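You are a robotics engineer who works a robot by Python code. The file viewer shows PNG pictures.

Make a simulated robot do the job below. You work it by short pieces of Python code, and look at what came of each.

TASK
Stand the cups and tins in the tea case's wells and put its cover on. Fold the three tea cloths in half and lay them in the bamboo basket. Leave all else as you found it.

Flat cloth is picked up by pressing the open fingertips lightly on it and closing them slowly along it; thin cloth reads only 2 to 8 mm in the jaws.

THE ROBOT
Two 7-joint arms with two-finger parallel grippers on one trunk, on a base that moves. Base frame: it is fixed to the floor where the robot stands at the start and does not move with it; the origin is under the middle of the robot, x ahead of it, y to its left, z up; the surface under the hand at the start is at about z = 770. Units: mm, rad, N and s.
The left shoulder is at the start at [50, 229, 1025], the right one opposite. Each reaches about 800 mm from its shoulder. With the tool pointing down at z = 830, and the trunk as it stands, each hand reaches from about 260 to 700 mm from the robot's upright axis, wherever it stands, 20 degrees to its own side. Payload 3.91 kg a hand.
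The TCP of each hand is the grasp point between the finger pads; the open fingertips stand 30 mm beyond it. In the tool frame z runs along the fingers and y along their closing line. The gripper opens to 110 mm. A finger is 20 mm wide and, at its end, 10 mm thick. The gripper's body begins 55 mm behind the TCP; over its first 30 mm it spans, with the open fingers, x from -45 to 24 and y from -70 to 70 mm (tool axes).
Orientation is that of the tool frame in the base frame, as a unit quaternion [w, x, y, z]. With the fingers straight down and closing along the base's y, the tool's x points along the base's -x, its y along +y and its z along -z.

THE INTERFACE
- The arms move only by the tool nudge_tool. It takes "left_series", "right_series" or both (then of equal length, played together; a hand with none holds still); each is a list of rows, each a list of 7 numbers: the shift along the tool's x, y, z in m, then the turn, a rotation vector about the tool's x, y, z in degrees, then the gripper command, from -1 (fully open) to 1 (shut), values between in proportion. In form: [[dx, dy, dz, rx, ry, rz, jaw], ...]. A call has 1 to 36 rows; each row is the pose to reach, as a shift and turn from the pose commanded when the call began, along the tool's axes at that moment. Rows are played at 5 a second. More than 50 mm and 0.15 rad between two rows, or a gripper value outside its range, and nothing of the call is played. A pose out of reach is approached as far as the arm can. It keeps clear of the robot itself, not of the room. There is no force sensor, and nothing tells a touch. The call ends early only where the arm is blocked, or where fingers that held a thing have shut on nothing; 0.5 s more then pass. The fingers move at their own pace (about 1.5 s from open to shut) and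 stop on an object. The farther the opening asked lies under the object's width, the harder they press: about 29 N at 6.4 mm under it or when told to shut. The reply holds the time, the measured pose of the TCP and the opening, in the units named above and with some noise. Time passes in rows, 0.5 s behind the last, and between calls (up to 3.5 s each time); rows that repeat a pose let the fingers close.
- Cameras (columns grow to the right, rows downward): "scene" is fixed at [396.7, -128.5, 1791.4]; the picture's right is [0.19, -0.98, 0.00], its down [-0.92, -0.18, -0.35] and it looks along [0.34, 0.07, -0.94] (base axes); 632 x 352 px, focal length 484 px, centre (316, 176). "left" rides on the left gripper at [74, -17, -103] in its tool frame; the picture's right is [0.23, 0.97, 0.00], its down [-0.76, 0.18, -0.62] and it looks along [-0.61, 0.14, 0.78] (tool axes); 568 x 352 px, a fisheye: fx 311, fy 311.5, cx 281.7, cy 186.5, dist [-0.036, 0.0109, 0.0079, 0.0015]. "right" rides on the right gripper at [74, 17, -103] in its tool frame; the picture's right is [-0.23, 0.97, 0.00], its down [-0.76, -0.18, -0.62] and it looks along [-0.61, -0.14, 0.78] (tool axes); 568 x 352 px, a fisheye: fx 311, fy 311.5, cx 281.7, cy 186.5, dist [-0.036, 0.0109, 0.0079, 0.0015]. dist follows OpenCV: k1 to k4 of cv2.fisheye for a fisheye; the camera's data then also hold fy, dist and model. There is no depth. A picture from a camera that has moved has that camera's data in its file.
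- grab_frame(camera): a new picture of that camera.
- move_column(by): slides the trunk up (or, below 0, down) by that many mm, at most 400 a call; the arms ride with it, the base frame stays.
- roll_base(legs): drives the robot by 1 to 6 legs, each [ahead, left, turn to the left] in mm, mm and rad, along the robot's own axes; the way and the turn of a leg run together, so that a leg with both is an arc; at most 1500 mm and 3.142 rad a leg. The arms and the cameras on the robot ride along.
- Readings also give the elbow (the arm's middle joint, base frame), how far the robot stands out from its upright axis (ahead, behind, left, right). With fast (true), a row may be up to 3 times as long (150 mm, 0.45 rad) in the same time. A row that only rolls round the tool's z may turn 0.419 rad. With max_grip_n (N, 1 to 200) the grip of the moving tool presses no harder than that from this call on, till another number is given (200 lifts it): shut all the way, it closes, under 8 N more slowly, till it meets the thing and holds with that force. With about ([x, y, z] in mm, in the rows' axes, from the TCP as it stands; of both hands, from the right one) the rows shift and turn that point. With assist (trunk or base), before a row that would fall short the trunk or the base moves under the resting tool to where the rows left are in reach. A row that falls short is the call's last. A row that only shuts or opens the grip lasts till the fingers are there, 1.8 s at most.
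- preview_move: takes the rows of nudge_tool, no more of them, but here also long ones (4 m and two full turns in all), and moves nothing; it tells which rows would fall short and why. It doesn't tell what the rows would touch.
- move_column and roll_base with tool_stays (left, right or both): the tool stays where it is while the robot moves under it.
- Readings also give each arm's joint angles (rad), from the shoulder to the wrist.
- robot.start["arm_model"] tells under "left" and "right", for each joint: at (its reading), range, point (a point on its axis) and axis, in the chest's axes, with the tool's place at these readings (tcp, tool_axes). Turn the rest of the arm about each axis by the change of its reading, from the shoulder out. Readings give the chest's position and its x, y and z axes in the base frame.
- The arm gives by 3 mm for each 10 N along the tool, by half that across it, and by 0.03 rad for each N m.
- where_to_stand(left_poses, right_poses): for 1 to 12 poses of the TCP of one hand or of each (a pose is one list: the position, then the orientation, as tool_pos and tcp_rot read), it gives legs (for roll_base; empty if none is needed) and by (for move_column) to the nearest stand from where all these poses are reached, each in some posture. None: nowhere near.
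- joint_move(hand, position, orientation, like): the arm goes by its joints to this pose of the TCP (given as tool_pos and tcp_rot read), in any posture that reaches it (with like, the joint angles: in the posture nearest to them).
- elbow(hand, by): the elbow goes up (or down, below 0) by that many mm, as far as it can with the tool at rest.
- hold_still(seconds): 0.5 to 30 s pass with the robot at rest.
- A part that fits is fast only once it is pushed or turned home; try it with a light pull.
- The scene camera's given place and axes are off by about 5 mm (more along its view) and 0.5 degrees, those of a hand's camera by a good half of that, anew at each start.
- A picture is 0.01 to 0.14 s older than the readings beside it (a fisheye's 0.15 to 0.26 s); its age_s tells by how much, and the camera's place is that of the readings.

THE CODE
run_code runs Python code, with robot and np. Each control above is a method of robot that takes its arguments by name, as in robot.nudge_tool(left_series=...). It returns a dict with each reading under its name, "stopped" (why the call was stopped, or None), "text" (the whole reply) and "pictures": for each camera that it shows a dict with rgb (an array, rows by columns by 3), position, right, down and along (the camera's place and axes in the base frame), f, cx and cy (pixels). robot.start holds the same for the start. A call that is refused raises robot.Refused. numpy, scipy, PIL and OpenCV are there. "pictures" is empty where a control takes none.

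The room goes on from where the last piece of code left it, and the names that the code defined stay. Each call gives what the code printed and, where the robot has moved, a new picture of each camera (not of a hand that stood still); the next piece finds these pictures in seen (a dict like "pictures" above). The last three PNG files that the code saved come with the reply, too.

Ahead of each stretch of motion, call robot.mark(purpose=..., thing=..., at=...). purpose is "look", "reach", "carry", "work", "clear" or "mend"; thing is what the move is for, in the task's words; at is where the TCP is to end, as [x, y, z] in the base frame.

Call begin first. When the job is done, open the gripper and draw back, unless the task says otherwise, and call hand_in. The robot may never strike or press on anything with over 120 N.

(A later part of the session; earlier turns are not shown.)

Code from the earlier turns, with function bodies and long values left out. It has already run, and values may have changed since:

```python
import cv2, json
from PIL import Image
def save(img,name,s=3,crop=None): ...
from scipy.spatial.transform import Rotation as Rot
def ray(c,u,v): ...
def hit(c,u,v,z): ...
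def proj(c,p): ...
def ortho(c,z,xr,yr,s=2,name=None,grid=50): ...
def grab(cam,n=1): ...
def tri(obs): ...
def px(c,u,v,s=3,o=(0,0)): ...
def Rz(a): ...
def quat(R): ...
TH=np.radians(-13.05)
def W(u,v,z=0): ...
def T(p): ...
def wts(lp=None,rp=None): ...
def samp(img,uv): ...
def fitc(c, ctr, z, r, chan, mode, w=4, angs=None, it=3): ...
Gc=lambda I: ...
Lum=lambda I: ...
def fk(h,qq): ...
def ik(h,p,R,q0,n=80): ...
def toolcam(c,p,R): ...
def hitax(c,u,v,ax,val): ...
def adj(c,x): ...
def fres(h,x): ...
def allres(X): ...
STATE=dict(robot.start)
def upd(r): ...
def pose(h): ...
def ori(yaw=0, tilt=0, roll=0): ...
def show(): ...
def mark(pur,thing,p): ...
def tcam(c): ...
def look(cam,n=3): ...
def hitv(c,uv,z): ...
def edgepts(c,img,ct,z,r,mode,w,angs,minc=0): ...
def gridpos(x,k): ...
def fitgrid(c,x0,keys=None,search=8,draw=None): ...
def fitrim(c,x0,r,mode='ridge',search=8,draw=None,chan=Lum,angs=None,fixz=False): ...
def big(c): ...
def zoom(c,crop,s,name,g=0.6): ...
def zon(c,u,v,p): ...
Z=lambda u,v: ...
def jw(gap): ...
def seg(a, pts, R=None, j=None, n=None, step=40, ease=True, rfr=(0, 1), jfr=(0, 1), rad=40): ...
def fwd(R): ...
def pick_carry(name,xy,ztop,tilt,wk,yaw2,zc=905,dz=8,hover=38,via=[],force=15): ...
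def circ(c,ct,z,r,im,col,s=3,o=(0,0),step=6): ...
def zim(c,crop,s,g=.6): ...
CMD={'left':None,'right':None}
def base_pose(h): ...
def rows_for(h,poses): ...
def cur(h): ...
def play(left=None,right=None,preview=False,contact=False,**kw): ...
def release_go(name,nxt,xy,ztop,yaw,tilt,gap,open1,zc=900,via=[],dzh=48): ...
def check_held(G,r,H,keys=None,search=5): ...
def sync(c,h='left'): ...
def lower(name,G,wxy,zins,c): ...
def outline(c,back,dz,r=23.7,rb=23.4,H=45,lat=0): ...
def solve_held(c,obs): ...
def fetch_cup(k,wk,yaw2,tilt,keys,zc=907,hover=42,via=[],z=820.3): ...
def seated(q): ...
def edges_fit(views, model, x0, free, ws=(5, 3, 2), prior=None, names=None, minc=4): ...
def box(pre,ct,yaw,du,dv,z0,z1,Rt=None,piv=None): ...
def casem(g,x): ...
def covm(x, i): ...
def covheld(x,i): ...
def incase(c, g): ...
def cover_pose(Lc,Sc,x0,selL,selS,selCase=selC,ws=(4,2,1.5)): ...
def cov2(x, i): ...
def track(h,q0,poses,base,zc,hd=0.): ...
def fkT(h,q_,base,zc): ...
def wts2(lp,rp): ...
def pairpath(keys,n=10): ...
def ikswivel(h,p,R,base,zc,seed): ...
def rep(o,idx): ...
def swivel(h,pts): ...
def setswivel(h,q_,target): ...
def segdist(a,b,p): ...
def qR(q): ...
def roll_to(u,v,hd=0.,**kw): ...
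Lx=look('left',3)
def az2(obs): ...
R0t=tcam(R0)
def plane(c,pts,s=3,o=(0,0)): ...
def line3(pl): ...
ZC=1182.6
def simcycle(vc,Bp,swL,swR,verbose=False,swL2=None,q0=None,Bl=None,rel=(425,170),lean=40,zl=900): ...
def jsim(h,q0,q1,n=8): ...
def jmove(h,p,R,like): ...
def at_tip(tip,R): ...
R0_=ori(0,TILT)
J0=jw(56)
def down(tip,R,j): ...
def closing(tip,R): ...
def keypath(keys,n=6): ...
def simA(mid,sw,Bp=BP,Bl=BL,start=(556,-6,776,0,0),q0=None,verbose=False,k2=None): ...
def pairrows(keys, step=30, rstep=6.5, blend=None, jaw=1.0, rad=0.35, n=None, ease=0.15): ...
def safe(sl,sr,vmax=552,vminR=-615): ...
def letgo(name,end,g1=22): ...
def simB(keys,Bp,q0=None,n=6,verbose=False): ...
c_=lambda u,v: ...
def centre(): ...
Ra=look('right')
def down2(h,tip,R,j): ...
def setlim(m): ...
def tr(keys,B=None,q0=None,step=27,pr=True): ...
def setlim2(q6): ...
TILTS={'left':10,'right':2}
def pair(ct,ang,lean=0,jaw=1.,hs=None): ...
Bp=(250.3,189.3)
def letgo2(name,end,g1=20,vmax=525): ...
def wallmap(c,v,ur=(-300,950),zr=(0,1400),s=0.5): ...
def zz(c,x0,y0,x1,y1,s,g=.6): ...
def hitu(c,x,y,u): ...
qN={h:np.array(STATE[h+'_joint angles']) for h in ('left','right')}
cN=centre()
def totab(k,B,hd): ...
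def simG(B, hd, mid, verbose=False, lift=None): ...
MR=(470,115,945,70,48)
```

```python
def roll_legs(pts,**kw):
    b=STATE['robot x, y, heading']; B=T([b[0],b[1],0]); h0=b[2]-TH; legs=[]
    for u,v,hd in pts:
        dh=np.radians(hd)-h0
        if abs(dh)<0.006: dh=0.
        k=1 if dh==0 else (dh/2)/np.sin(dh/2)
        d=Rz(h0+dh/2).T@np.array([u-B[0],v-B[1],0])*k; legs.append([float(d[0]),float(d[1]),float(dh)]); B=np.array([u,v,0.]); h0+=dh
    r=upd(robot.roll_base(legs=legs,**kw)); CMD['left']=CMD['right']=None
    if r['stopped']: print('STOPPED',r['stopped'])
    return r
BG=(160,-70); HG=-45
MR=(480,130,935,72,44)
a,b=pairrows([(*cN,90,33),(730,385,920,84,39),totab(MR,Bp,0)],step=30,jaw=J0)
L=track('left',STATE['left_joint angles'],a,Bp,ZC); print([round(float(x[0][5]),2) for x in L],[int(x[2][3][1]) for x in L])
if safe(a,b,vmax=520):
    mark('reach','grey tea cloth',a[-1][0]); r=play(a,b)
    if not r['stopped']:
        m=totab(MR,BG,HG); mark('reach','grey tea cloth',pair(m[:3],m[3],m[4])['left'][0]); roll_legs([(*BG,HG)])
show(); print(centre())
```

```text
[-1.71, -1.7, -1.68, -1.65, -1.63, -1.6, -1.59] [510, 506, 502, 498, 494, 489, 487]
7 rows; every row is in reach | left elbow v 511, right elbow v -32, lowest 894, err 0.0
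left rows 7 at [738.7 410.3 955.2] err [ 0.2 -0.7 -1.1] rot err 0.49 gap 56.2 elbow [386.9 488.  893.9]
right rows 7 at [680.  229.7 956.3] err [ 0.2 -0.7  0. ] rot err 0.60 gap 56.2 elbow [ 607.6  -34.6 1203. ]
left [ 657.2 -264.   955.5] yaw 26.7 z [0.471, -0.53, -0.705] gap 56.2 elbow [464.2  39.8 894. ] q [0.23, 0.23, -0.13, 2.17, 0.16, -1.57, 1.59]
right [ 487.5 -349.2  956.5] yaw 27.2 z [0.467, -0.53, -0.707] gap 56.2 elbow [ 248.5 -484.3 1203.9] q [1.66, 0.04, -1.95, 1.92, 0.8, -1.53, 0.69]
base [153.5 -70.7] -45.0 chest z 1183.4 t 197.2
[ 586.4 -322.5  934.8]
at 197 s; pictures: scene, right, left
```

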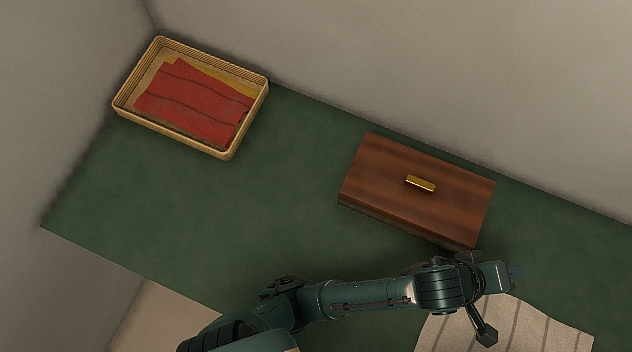

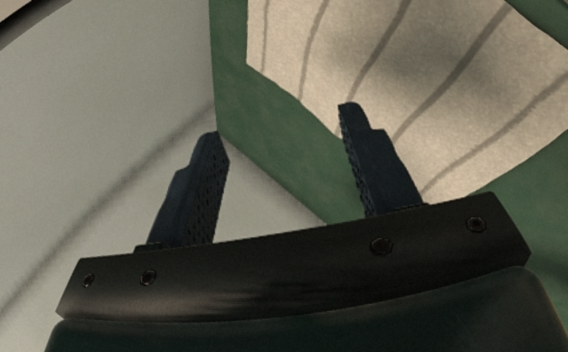

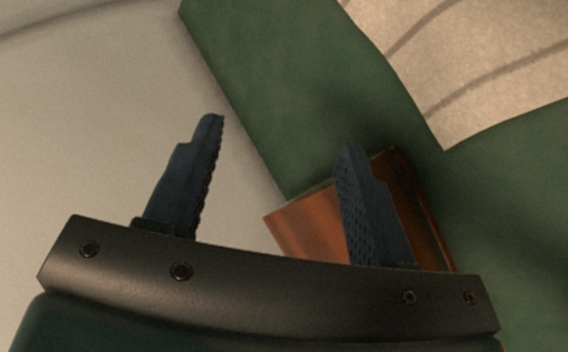

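```python
S=look('scene'); Lf=look('left'); Rf=look('right')
ortho(S,785,(690,930),(290,610),3,'o.png',25)
a=ortho(Lf,776,(400,720),(-570,-190),2.2,None,25); b=ortho(Rf,776,(400,720),(-570,-190),2.2,None,25)
Image.fromarray(np.hstack([a,b])).save('g.png')
```

```text
at 197 s; pictures: o.png, g.png
```

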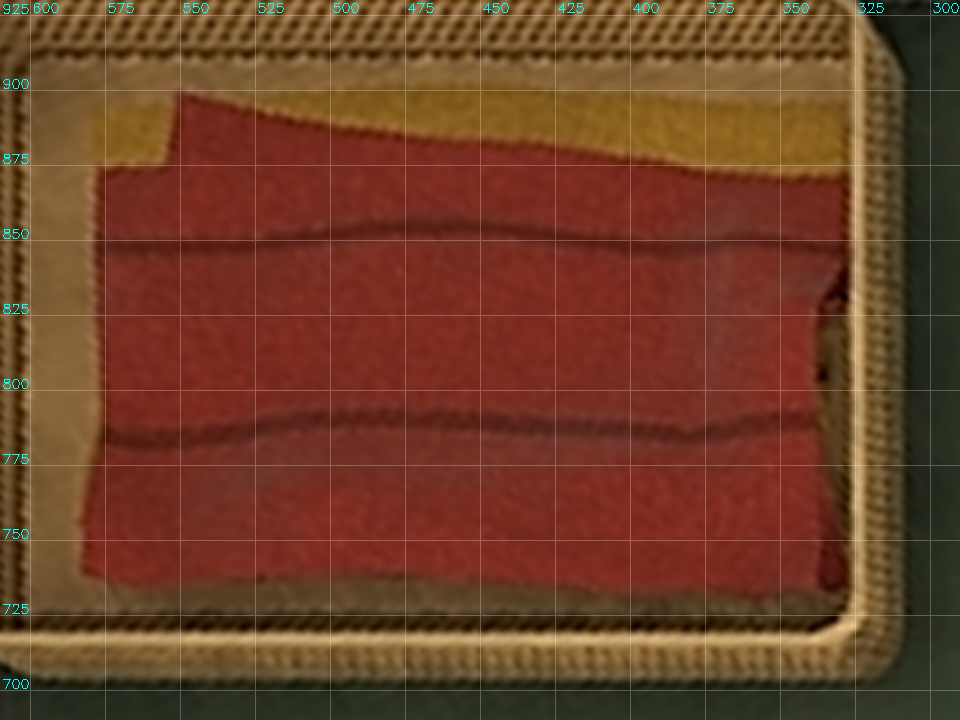

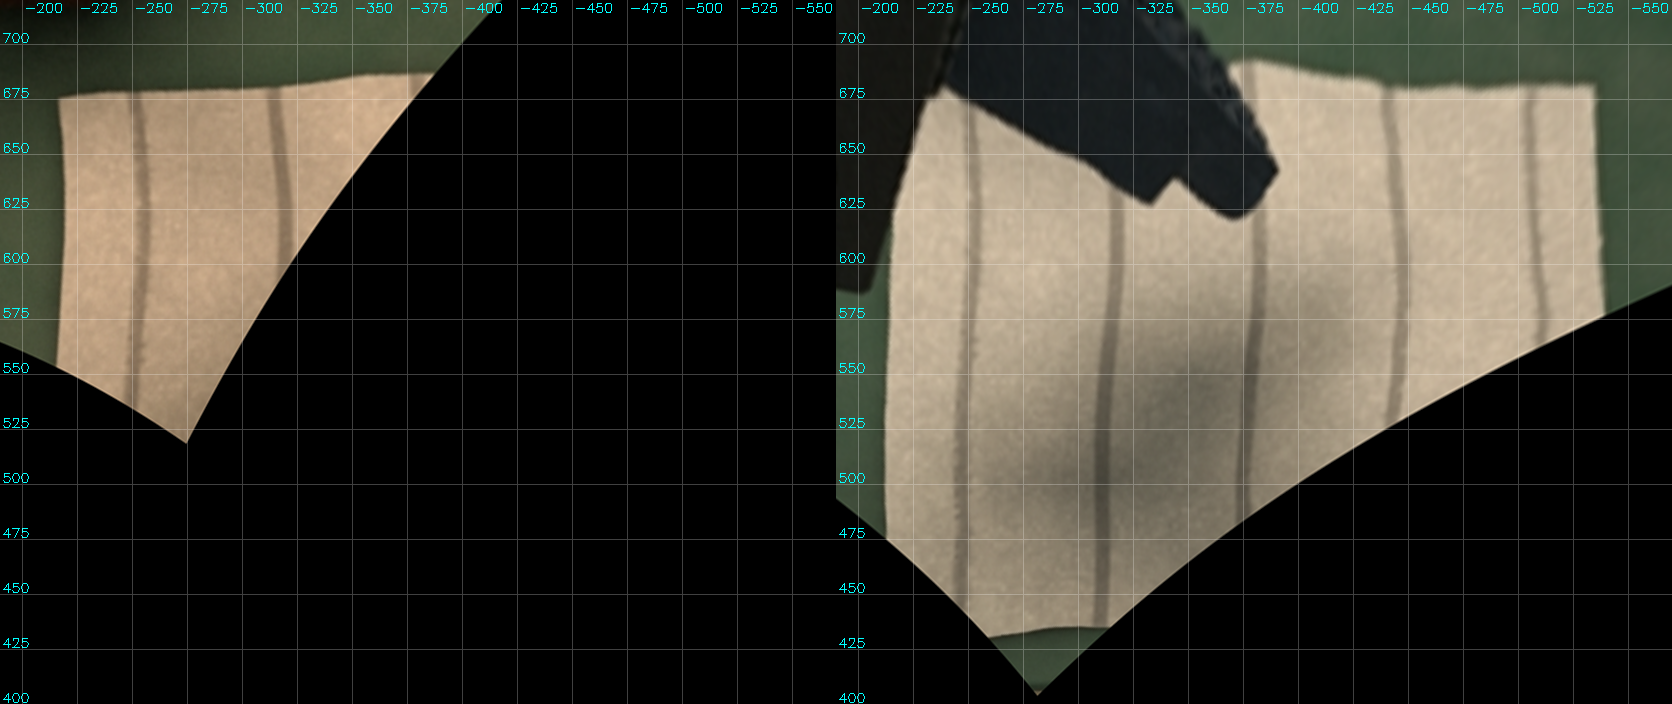

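```python
Bp=(153.5,-70.7); c0=centre()
a,b=pairrows([(*c0,27,44),(563,-368,858,6,10),(560,-375.5,812,0,0)],step=30,jaw=J0)
if safe(a,b,vmax=520,vminR=-580):
    mark('reach','grey tea cloth',a[-1][0]); play(a,b)
show(); print(centre(),swivel('left',fk('left',STATE['left_joint angles'])[2]))
La=look('left'); Ra=look('right')
a_=ortho(La,776,(560,720),(-560,-190),3,None,25); b_=ortho(Ra,776,(400,560),(-560,-190),3,None,25)
Image.fromarray(np.vstack([a_,b_])).save('g.png')
```

```text
11 rows; every row is in reach | left elbow v 36, right elbow v -527, lowest 896, err 0.0
left rows 11 at [ 649.8 -375.9  841.1] err [-0.  -0.4 -0.4] rot err 0.24 gap 56.2 elbow [517.6 -98.8 968.2]
right rows 11 at [ 459.7 -376.2  841.7] err [-0.1 -0.7  0.2] rot err 0.24 gap 56.2 elbow [ 177.9 -528.7 1105. ]
left [ 649.8 -375.9  841.1] yaw 0.2 z [0.176, 0.002, -0.984] gap 56.2 elbow [517.6 -98.8 968.2] q [0.75, 0.06, -0.51, 1.19, 0.23, -1.78, 1.22]
right [ 459.7 -376.2  841.7] yaw -0.1 z [0.174, 0.004, -0.985] gap 56.2 elbow [ 177.9 -528.7 1105. ] q [1.32, 0.3, -1.76, 1.66, 1.2, -1.19, 0.65]
base [153.3 -70.8] -45.0 chest z 1182.9 t 200.3
[ 560.  -376.   811.9] 23.089554937824097
at 200 s; pictures: scene, right, left, g.png
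```

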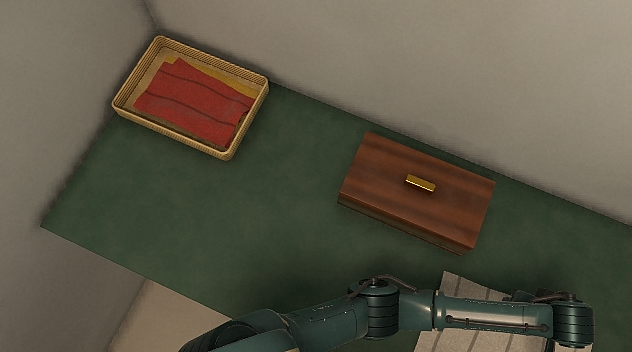

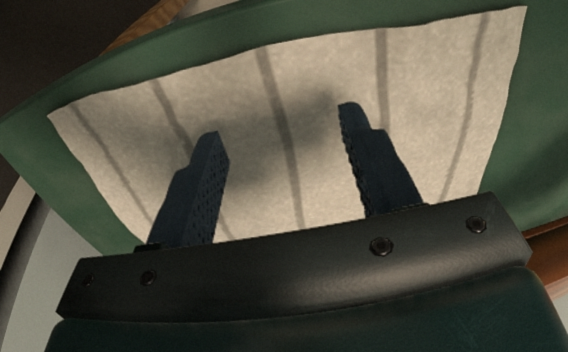

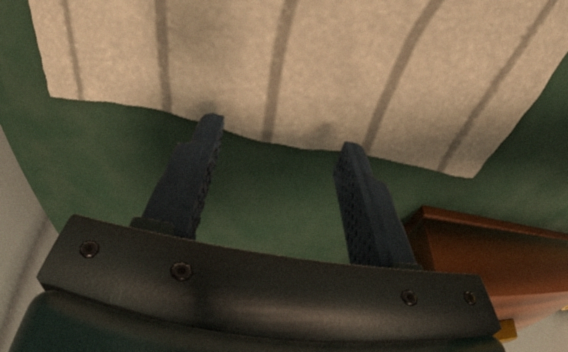

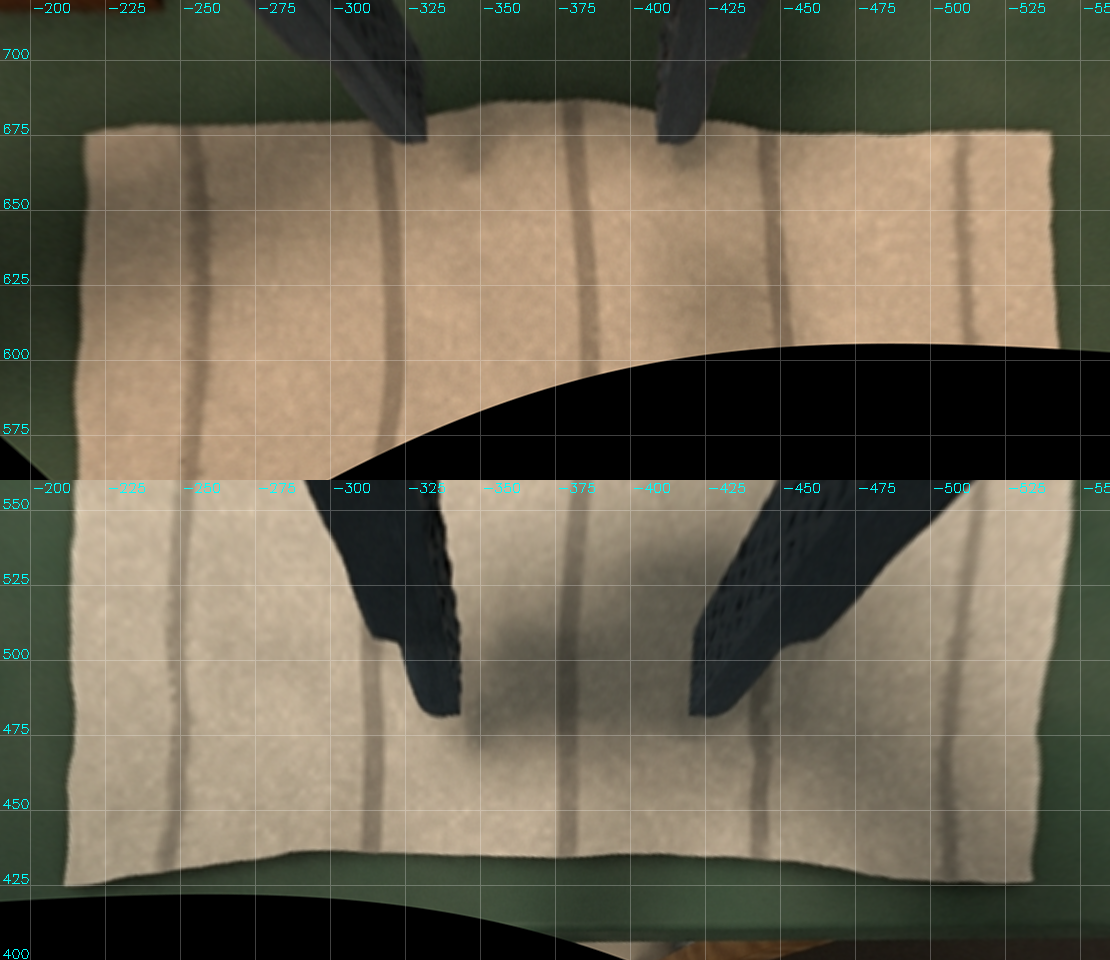

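```python
TL=np.array([656,-379.3,773.3]); TR=np.array([464,-374.8,772.8])
sync(La); sync(Ra,'right')
sl,sr=down(TL,R0_,J0),down(TR,R0_,J0)
if safe(sl,sr,vminR=-580):
    mark('reach','grey tea cloth',sl[-1][0]); play(sl,sr,contact=True)
    for h,t,R_ in (('left',TL,R0_),('right',TR,R0_)):
        c=look(h); print(h, np.round(c['tp']-at_tip(t,R_),1), np.round(np.degrees(Rot.from_matrix(c['tR']@R_.T).as_rotvec()),2))
show()
```

```text
4 rows; every row is in reach | left elbow v -100, right elbow v -524, lowest 966, err 0.0
left rows 4 at [ 650.2 -379.2  804.5] err [-0.6  0.1  1.7] rot err 0.33 gap 56.2 elbow [510.6 -99.3 964. ]
right rows 4 at [ 458.6 -375.5  804.7] err [-0.1 -0.7  2.4] rot err 0.45 gap 56.2 elbow [ 179.3 -521.2 1084.9]
left [-1.  -0.3  1.9] [ 0.  -0.2 -0.3]
right [ 0.  -0.6  2.6] [-0.2 -0.3  0. ]
left [ 650.2 -379.2  804.5] yaw -0.3 z [0.175, -0.001, -0.985] gap 56.2 elbow [510.6 -99.3 964. ] q [0.73, 0.05, -0.52, 1.09, 0.21, -1.66, 1.2]
right [ 458.6 -375.5  804.7] yaw -0.0 z [0.179, -0.006, -0.984] gap 56.2 elbow [ 179.3 -521.2 1084.9] q [1.25, 0.29, -1.8, 1.6, 1.13, -1.13, 0.64]
base [153.3 -70.8] -45.0 chest z 1183.3 t 201.3
at 201 s; pictures: scene, right, left
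```

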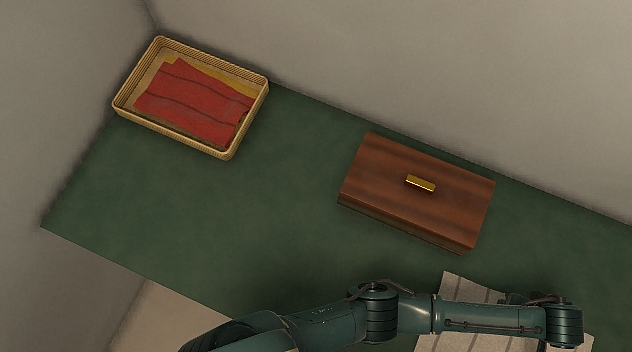

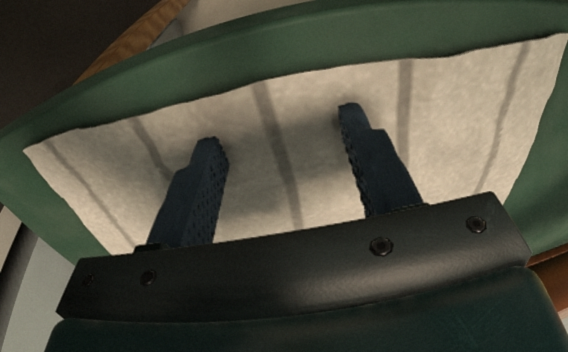

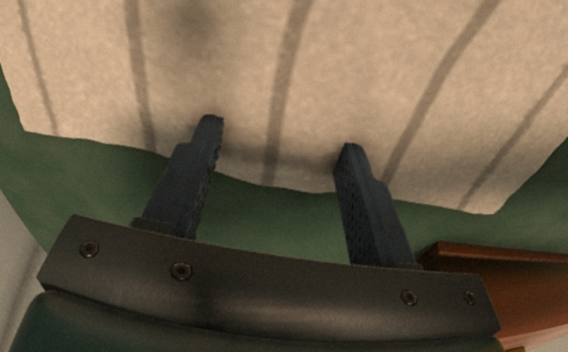

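```python
Lg=look('left',5); Rg=look('right',5)
Image.fromarray(np.vstack([np.hstack([zz(c,180,90,380,180,4,.8) for c in (La,Ra)]),np.hstack([zz(c,180,90,380,180,4,.8) for c in (Lg,Rg)])])).save('z.png')
a_=ortho(Lg,776,(560,720),(-560,-190),3,None,25); b_=ortho(Rg,776,(400,560),(-560,-190),3,None,25)
Image.fromarray(np.vstack([a_,b_])).save('g.png')
for c in (Lg,Rg): print(np.round(np.degrees(Rot.from_matrix(c['tR']@R0_.T).as_rotvec()),2))
```

```text
[ 0.  -0.2 -0.3]
[-0.2 -0.3  0. ]
at 201 s; pictures: z.png, g.png
```

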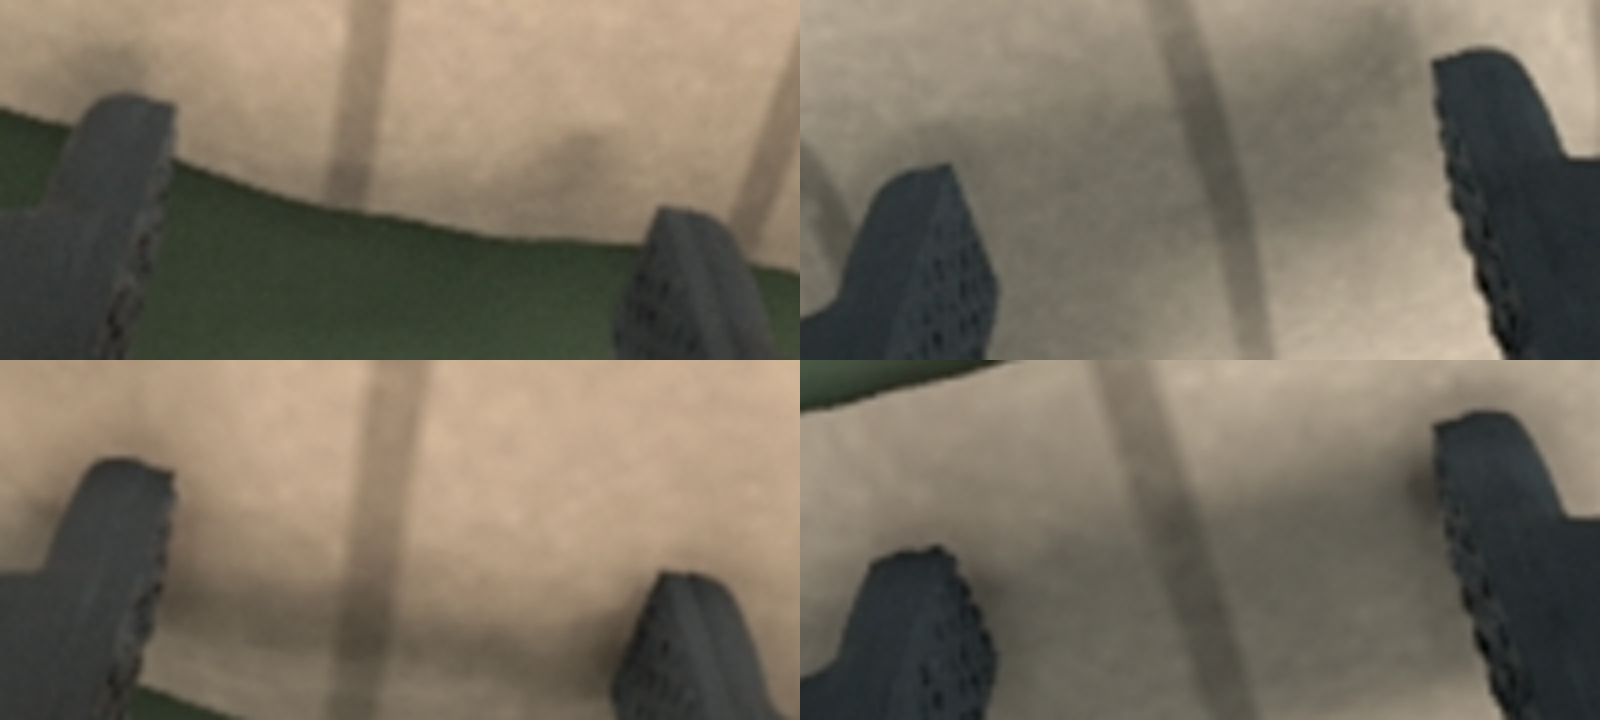

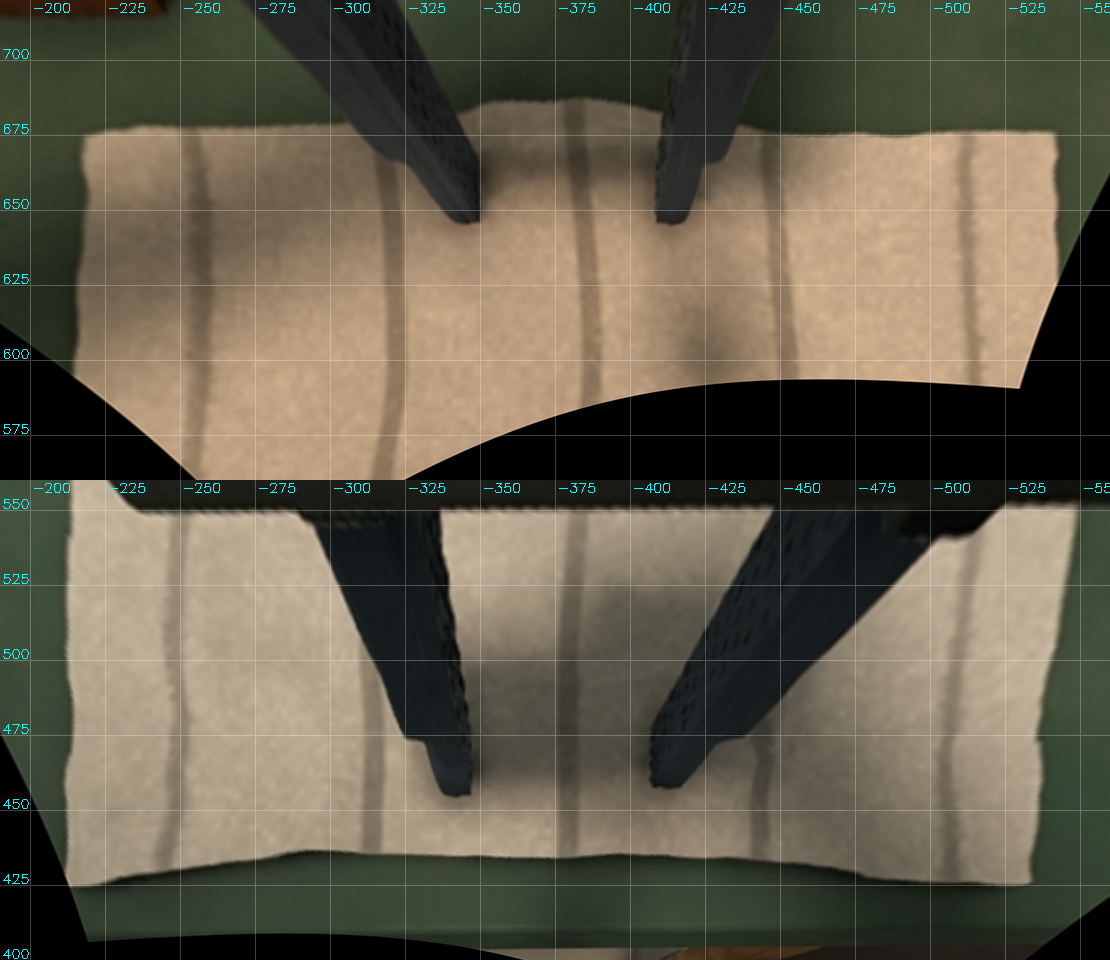

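```python
TL[2]-=0.6
mark('work','grey tea cloth',at_tip(TL,R0_))
play(closing(TL,R0_),closing(TR,R0_),contact=True); show()
Lg=look('left'); Rg=look('right')
a_=ortho(Lg,776,(560,720),(-560,-190),3,None,25); b_=ortho(Rg,776,(400,560),(-560,-190),3,None,25)
Image.fromarray(np.vstack([a_,b_])).save('g.png')
```

```text
left rows 8 at [ 650.5 -377.7  804.6] err [-0.3  1.6  2.4] rot err 0.52 gap 2.3 elbow [510.6 -99.3 962.9]
right rows 8 at [ 458.5 -374.5  804.7] err [-0.3  0.3  2.4] rot err 0.38 gap 2.7 elbow [ 179.1 -520.2 1084. ]
left [ 650.5 -377.7  804.6] yaw -0.4 z [0.168, -0.001, -0.986] gap 2.3 elbow [510.6 -99.3 962.9] q [0.73, 0.05, -0.52, 1.09, 0.22, -1.67, 1.2]
right [ 458.5 -374.5  804.7] yaw -0.1 z [0.179, -0.004, -0.984] gap 2.7 elbow [ 179.1 -520.2 1084. ] q [1.25, 0.29, -1.79, 1.6, 1.13, -1.13, 0.64]
base [153.3 -70.8] -45.0 chest z 1183.1 t 205.5
at 205 s; pictures: scene, right, left, g.png
```

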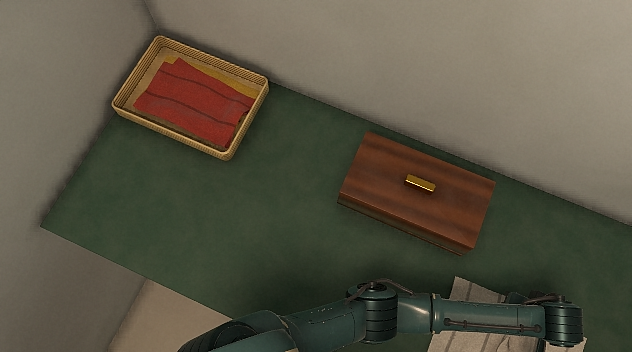

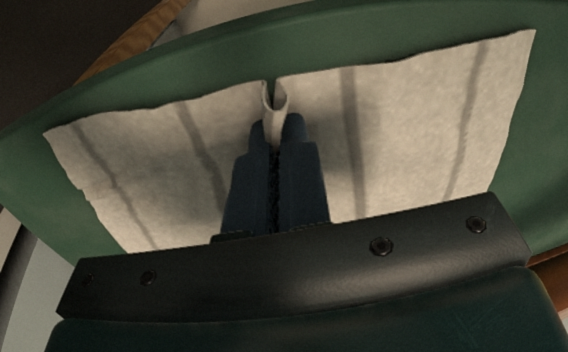

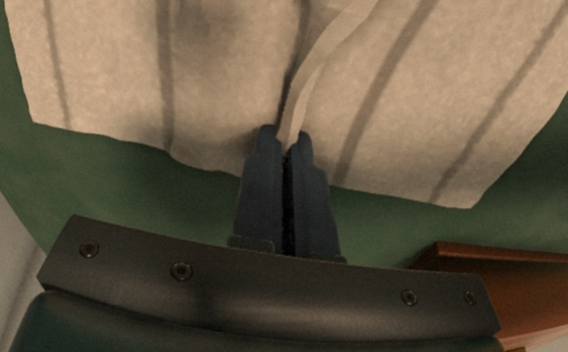

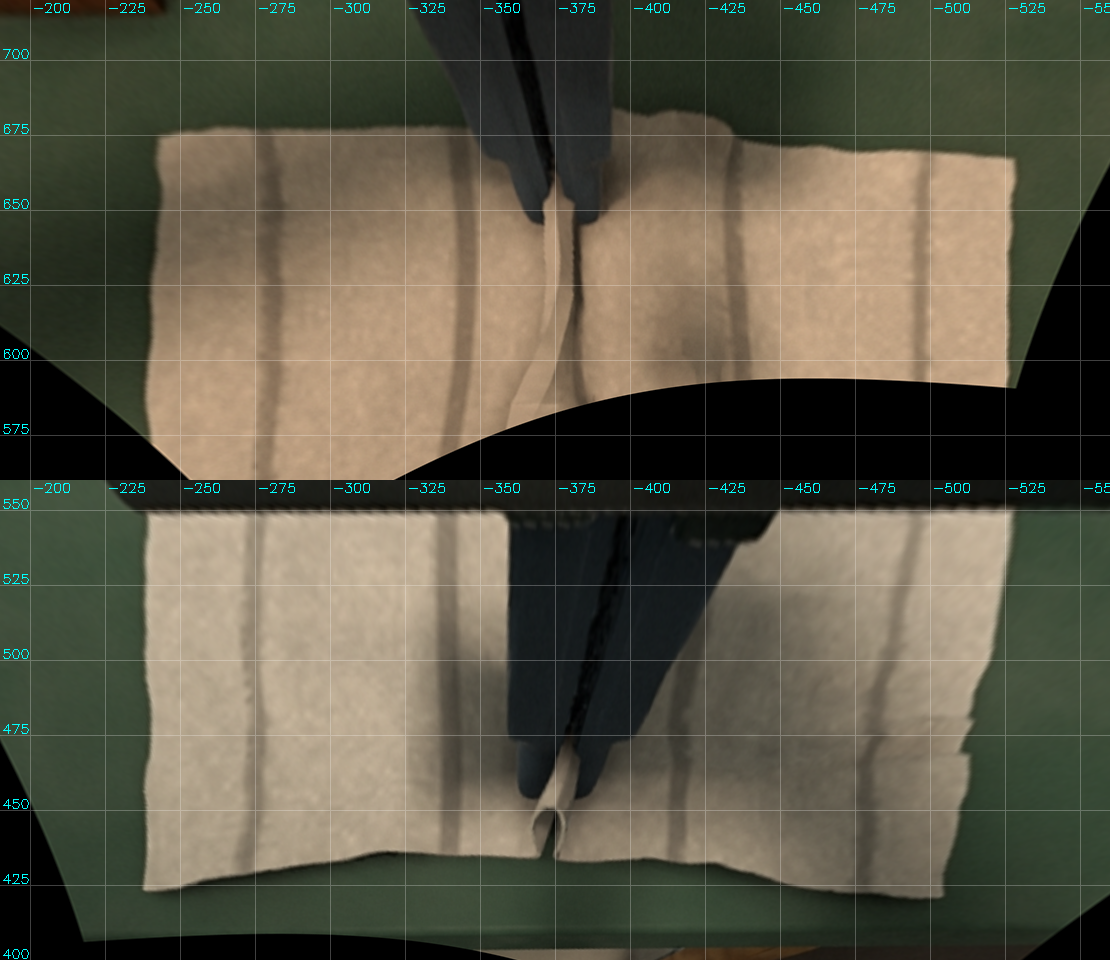

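```python
HS=95.5; Bp=(153.3,-70.8)
st=(560,-376.5,773,0,0); MR=(470,115,982,70,48); m=totab(MR,Bp,-45); print(m)
a,b=pairrows([st,(560,-376,885,0,5),m],step=27)
L=track('left',STATE['left_joint angles'],a,Bp,ZC,-45); R_=track('right',STATE['right_joint angles'],b,Bp,ZC,-45)
print([round(float(x[0][5]),2) for x in L],[round(float(x[0][1]),2) for x in R_],[int(x[2][3][1]) for x in R_])
if safe(a,b,vminR=-580):
    mark('work','grey tea cloth',a[-1][0]); play(a,b)
show(); print(centre(),swivel('left',fk('left',STATE['left_joint angles'])[2]))
```

```text
(np.float64(566.9574669941303), np.float64(-321.8229073212244), 982, 25, 48)
[-1.67, -1.71, -1.77, -1.83, -1.88, -1.9, -1.9, -1.9, -1.88, -1.85, -1.81, -1.77, -1.72, -1.69, -1.67] [0.29, 0.3, 0.3, 0.3, 0.29, 0.27, 0.24, 0.21, 0.18, 0.15, 0.12, 0.09, 0.07, 0.05, 0.05] [-520, -523, -527, -529, -529, -526, -522, -517, -511, -505, -499, -493, -487, -482, -481]
15 rows; every row is in reach | left elbow v 20, right elbow v -530, lowest 896, err 0.0
left rows 15 at [ 639.8 -263.1 1001.3] err [ 0.3  0.6 -0.5] rot err 0.31 gap 2.3 elbow [468.7  24.5 896. ]
right rows 15 at [ 465.6 -344.1 1001.1] err [-0.8  0.3 -0.7] rot err 0.06 gap 2.3 elbow [ 248.1 -480.4 1233.9]
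left [ 639.8 -263.1 1001.3] yaw 24.8 z [0.463, -0.594, -0.658] gap 2.3 elbow [468.7  24.5 896. ] q [0.28, 0.21, -0.11, 2.28, 0.2, -1.66, 1.57]
right [ 465.6 -344.1 1001.1] yaw 25.0 z [0.466, -0.591, -0.658] gap 2.3 elbow [ 248.1 -480.4 1233.9] q [1.76, 0.04, -1.9, 2.03, 0.87, -1.66, 0.76]
base [153.3 -70.8] -45.0 chest z 1183.3 t 208.9
[ 566.7 -321.4  981.5] 13.50630977267467
at 209 s; pictures: scene, right, left
```

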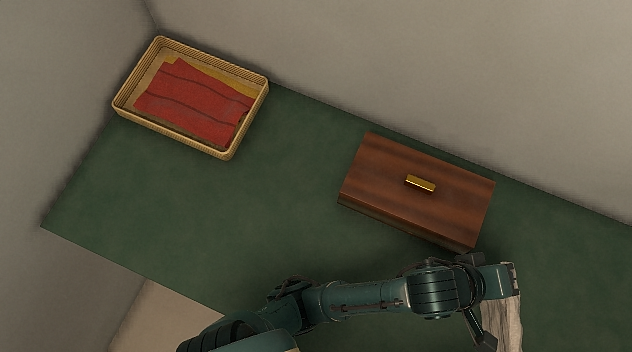

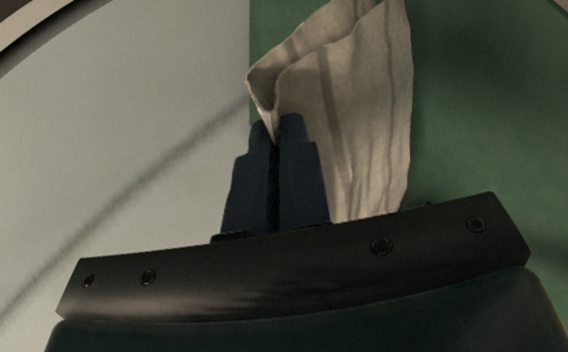

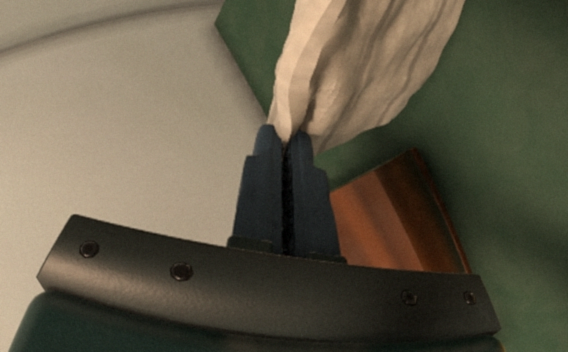

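```python
def simroll(pts,B0,h0,rel):
    B=np.array(B0,float); h=np.radians(h0); out=[]
    for u,v,hd in pts:
        dh=np.radians(hd)-h; k=1 if abs(dh)<1e-6 else (dh/2)/np.sin(dh/2)
        d=(Rz(h+dh/2).T@[u-B[0],v-B[1],0]*k)
        for i in range(40):
            B=B+(Rz(h+dh/80)@d)[:2]/40; h+=dh/40
            out.append([B+(Rz(h)@[*p,0])[:2] for p in rel]+[B.copy()])
    return np.array(out)
rel=[np.array([470+12,115])+t*np.array([np.cos(np.radians(70)),np.sin(np.radians(70))]) for t in np.linspace(-128,128,9)]
for pts in ([(250,192,0)],[(110,120,0),(250,192,0)],[(90,100,0),(250,192,0)],[(100,60,-10),(250,192,0)],[(90,-10,-25),(130,130,0),(250,192,0)],[(100,-20,-20),(250,192,0)],[(110,10,-10),(250,192,0)],[(130,40,0),(250,192,0)]):
    o=simroll(pts,Bp,-45,rel); P_=o[:,:-1].reshape(-1,2)
    dx=np.maximum(np.maximum(717-P_[:,0],P_[:,0]-867),0); dy=np.maximum(np.maximum(-244-P_[:,1],P_[:,1]-42),0)
    print(pts,'min dist to case %.0f'%np.hypot(dx,dy).min(),'max u by case %.0f'%P_[(P_[:,1]>-244)&(P_[:,1]<42),0].max(),'base u max %.0f v max %.0f'%(o[:,-1,0].max(),o[:,-1,1].max()))
Lg=look('left'); Rg=look('right'); S=look('scene')
Image.fromarray(np.hstack([zz(Lg,240,0,500,250,3,.8),zz(Rg,220,0,480,250,3,.8)])).save('z.png')
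```

```text
[(250, 192, 0)] min dist to case 0 max u by case 799 base u max 250 v max 192
[(110, 120, 0), (250, 192, 0)] min dist to case 0 max u by case 730 base u max 250 v max 192
[(90, 100, 0), (250, 192, 0)] min dist to case 0 max u by case 721 base u max 250 v max 192
[(100, 60, -10), (250, 192, 0)] min dist to case 3 max u by case 714 base u max 250 v max 192
[(90, -10, -25), (130, 130, 0), (250, 192, 0)] min dist to case 23 max u by case 694 base u max 250 v max 192
[(100, -20, -20), (250, 192, 0)] min dist to case 17 max u by case 700 base u max 250 v max 192
[(110, 10, -10), (250, 192, 0)] min dist to case 3 max u by case 714 base u max 250 v max 192
[(130, 40, 0), (250, 192, 0)] min dist to case 0 max u by case 730 base u max 250 v max 192
at 211 s; pictures: z.png
```

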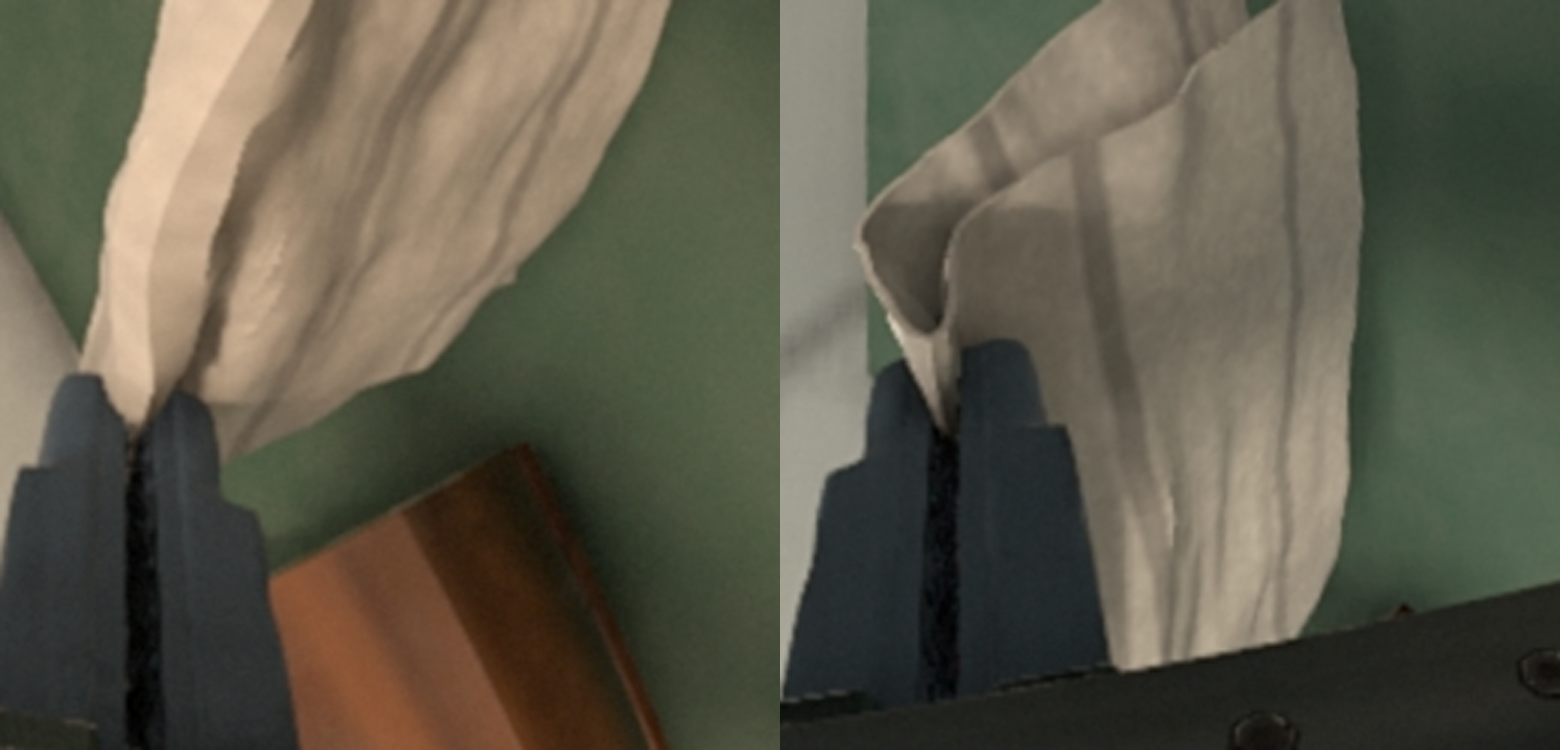

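```python
pts=[(88,-15,-20),(250,190,0)]
o=simroll(pts,Bp,-45,rel); P_=o[:,:-1].reshape(-1,2); dx=np.maximum(np.maximum(717-P_[:,0],P_[:,0]-867),0); dy=np.maximum(np.maximum(-244-P_[:,1],P_[:,1]-42),0); print(np.hypot(dx,dy).min())
m=totab(MR,(250,190),0); mark('carry','grey tea cloth',pair(m[:3],m[3],m[4])['left'][0]); roll_legs(pts); show(); print(centre())
```

```text
20.259955849636412
left [ 731.3  395.6 1001.6] yaw 69.7 z [0.747, -0.09, -0.658] gap 2.3 elbow [406.6 478.  896.9] q [0.28, 0.21, -0.11, 2.28, 0.2, -1.66, 1.57]
right [ 664.9  214.6 1001.4] yaw 70.0 z [0.749, -0.087, -0.657] gap 2.3 elbow [ 607.9  -35.8 1234.2] q [1.76, 0.04, -1.9, 2.03, 0.87, -1.66, 0.76]
base [248.  191.7] -0.3 chest z 1183.5 t 214.7
[720.5 302.4 981.8]
at 215 s; pictures: scene, right, left
```

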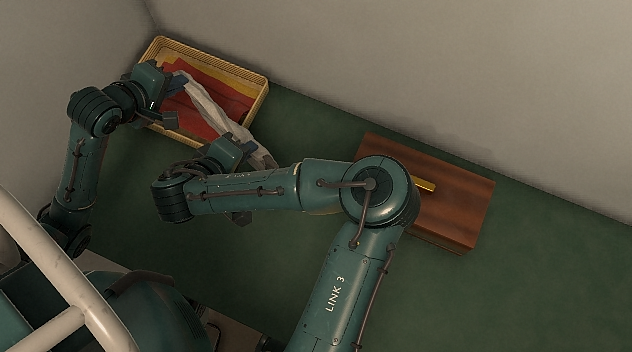

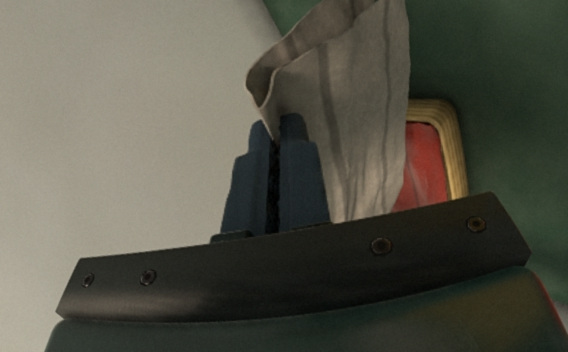

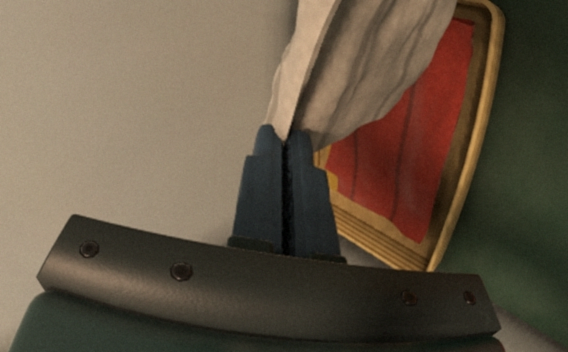

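```python
Bp=(248,191.7); c0=centre()
a,b=pairrows([(*c0,69.8,48),(795,402,982,90,48),(882,448,980,90,46),(892,451,956,90,45)],step=30)
L=track('left',STATE['left_joint angles'],a,Bp,ZC); print([round(float(x[0][5]),2) for x in L],[int(x[2][3][1]) for x in L])
if safe(a,b,vmax=520):
    mark('carry','grey tea cloth',a[-1][0]); play(a,b)
show(); print(swivel('left',fk('left',STATE['left_joint angles'])[2]), centre())
S=look('scene'); Lc=look('left'); Rc=look('right')
Image.fromarray(cv2.resize(S['rgb'][0:130,140:290],None,fx=7,fy=7,interpolation=cv2.INTER_CUBIC)).save('s.png')
Image.fromarray(np.hstack([zz(Lc,240,0,500,250,3,.8),zz(Rc,220,0,480,250,3,.8)])).save('z.png')
```

```text
[-1.66, -1.66, -1.65, -1.65, -1.64, -1.62, -1.59, -1.55, -1.5, -1.44, -1.42] [480, 482, 485, 487, 490, 492, 496, 500, 503, 504, 503]
11 rows; every row is in reach | left elbow v 504, right elbow v -37, lowest 898, err 0.0
left rows 11 at [871.8 541.6 976.2] err [ 0.7  0.4 -0.7] rot err 0.07 gap 2.3 elbow [486.6 499.8 945.9]
right rows 11 at [871.9 350.9 976.3] err [ 0.8  0.6 -0.6] rot err 0.26 gap 2.3 elbow [ 594.3   62.8 1173. ]
left [871.8 541.6 976.2] yaw 90.0 z [0.697, 0.173, -0.696] gap 2.3 elbow [486.6 499.8 945.9] q [0.59, 0.27, 0.03, 1.61, 0.1, -1.42, 1.58]
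right [871.9 350.9 976.3] yaw 89.7 z [0.697, 0.171, -0.696] gap 2.3 elbow [ 594.3   62.8 1173. ] q [1.56, -0.29, -1.87, 0.86, 0.99, -0.92, -0.17]
base [248.2 191.9] -0.3 chest z 1183.3 t 219.9
12.117553920875114 [892.8 451.4 955.4]
at 220 s; pictures: scene, right, left, s.png, z.png
```

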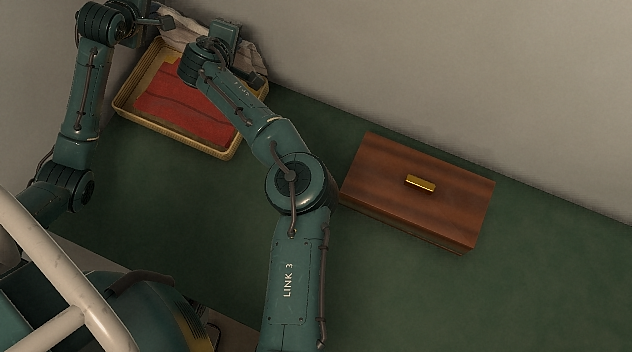

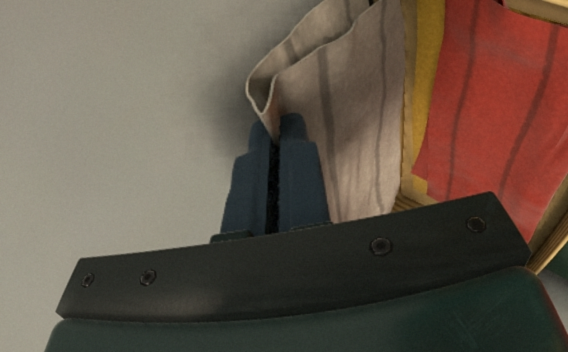

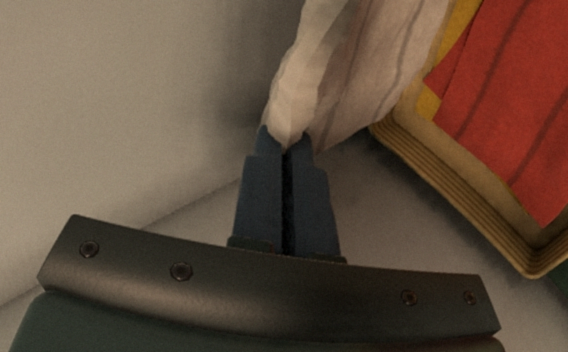

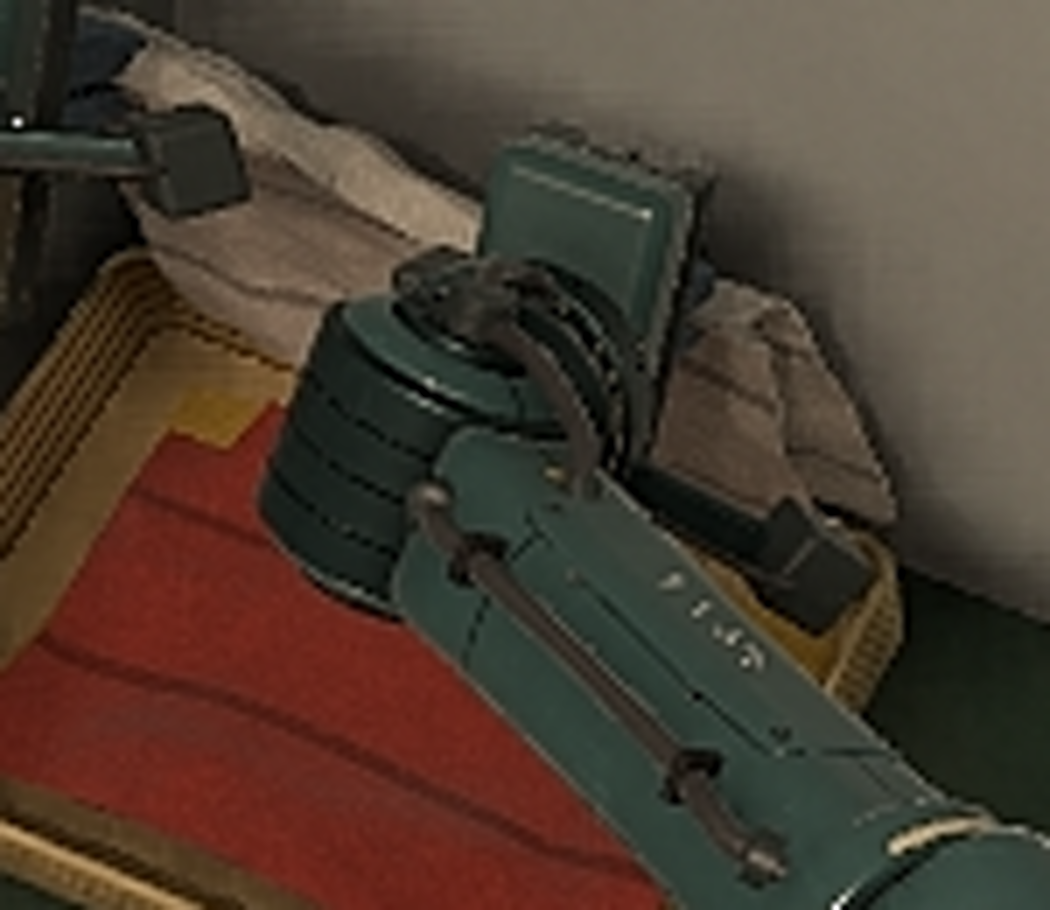

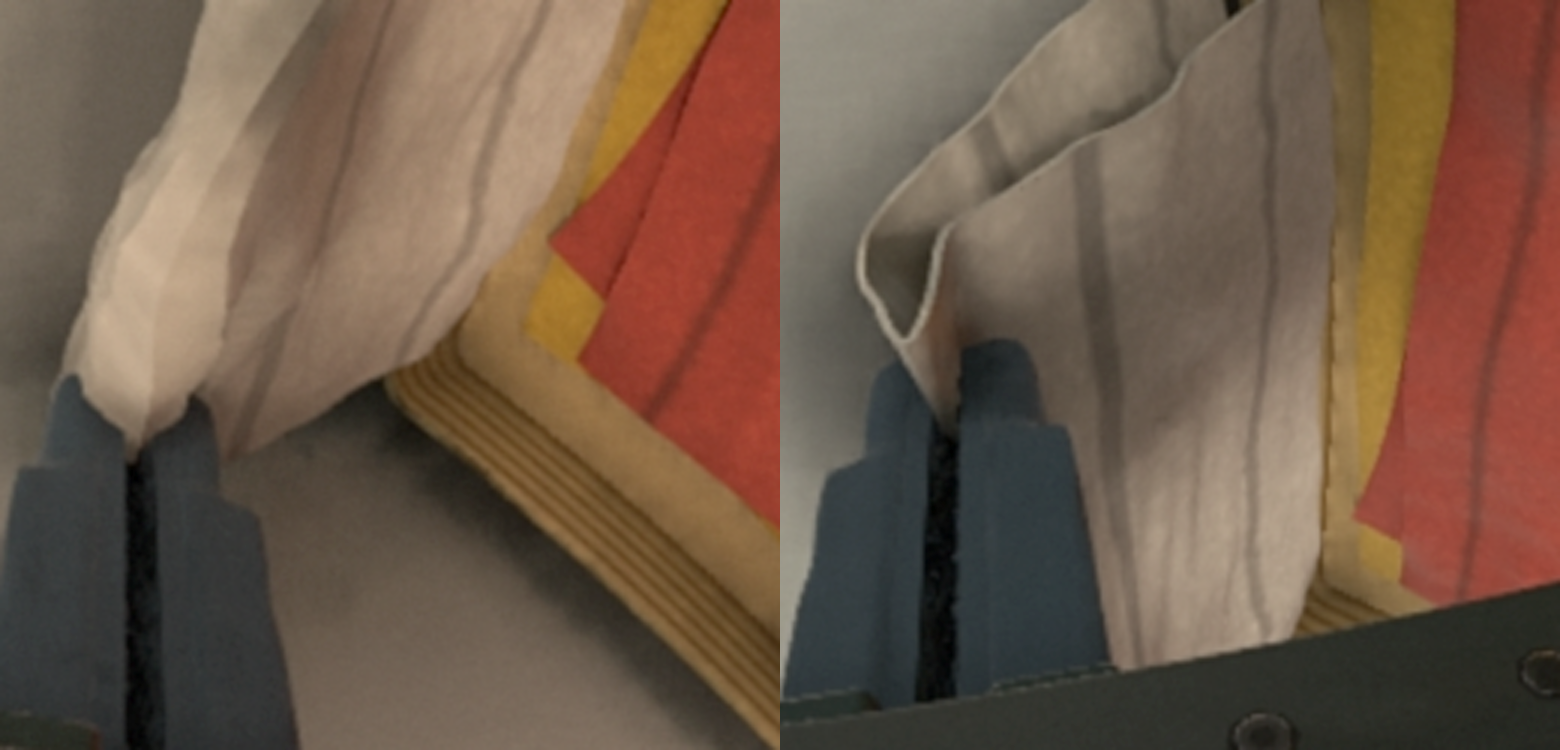

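```python
c0=centre()
K_=[(*c0,90,45),(878,451,926,90,43),(810,451,866,90,35),(750,451,816,90,28)]
a,b=pairrows(K_,step=18)
if safe(a,b,vmax=525):
    mark('carry','grey tea cloth',a[-1][0]); play(a,b)
show(); print(centre())
S=look('scene'); Ld=look('left'); Rd=look('right')
Image.fromarray(cv2.resize(S['rgb'][25:165,110:280],None,fx=7,fy=7,interpolation=cv2.INTER_CUBIC)).save('s.png')
Image.fromarray(np.hstack([zz(Ld,100,0,360,250,3,.8),zz(Rd,100,0,360,250,3,.8)])).save('z.png')
```

```text
14 rows; every row is in reach | left elbow v 507, right elbow v 44, lowest 893, err 0.0
left rows 14 at [735.6 540.4 842.3] err [-0.6 -0.8  0.2] rot err 0.16 gap 2.3 elbow [369.8 508.6 894.1]
right rows 14 at [735.2 349.8 842.4] err [-0.9 -0.4  0.3] rot err 0.18 gap 2.3 elbow [ 593.7   43.  1119.9]
left [735.6 540.4 842.3] yaw 89.9 z [0.461, 0.174, -0.87] gap 2.3 elbow [369.8 508.6 894.1] q [0.15, 0.3, 0.07, 1.86, 0.13, -1.54, 1.6]
right [735.2 349.8 842.4] yaw 90.0 z [0.46, 0.173, -0.871] gap 2.3 elbow [ 593.7   43.  1119.9] q [1.38, -0.22, -1.95, 1.18, 0.98, -1.0, 0.08]
base [248.2 191.9] -0.3 chest z 1183.8 t 225.2
[749.2 450.4 816.2]
at 225 s; pictures: scene, right, left, s.png, z.png
```

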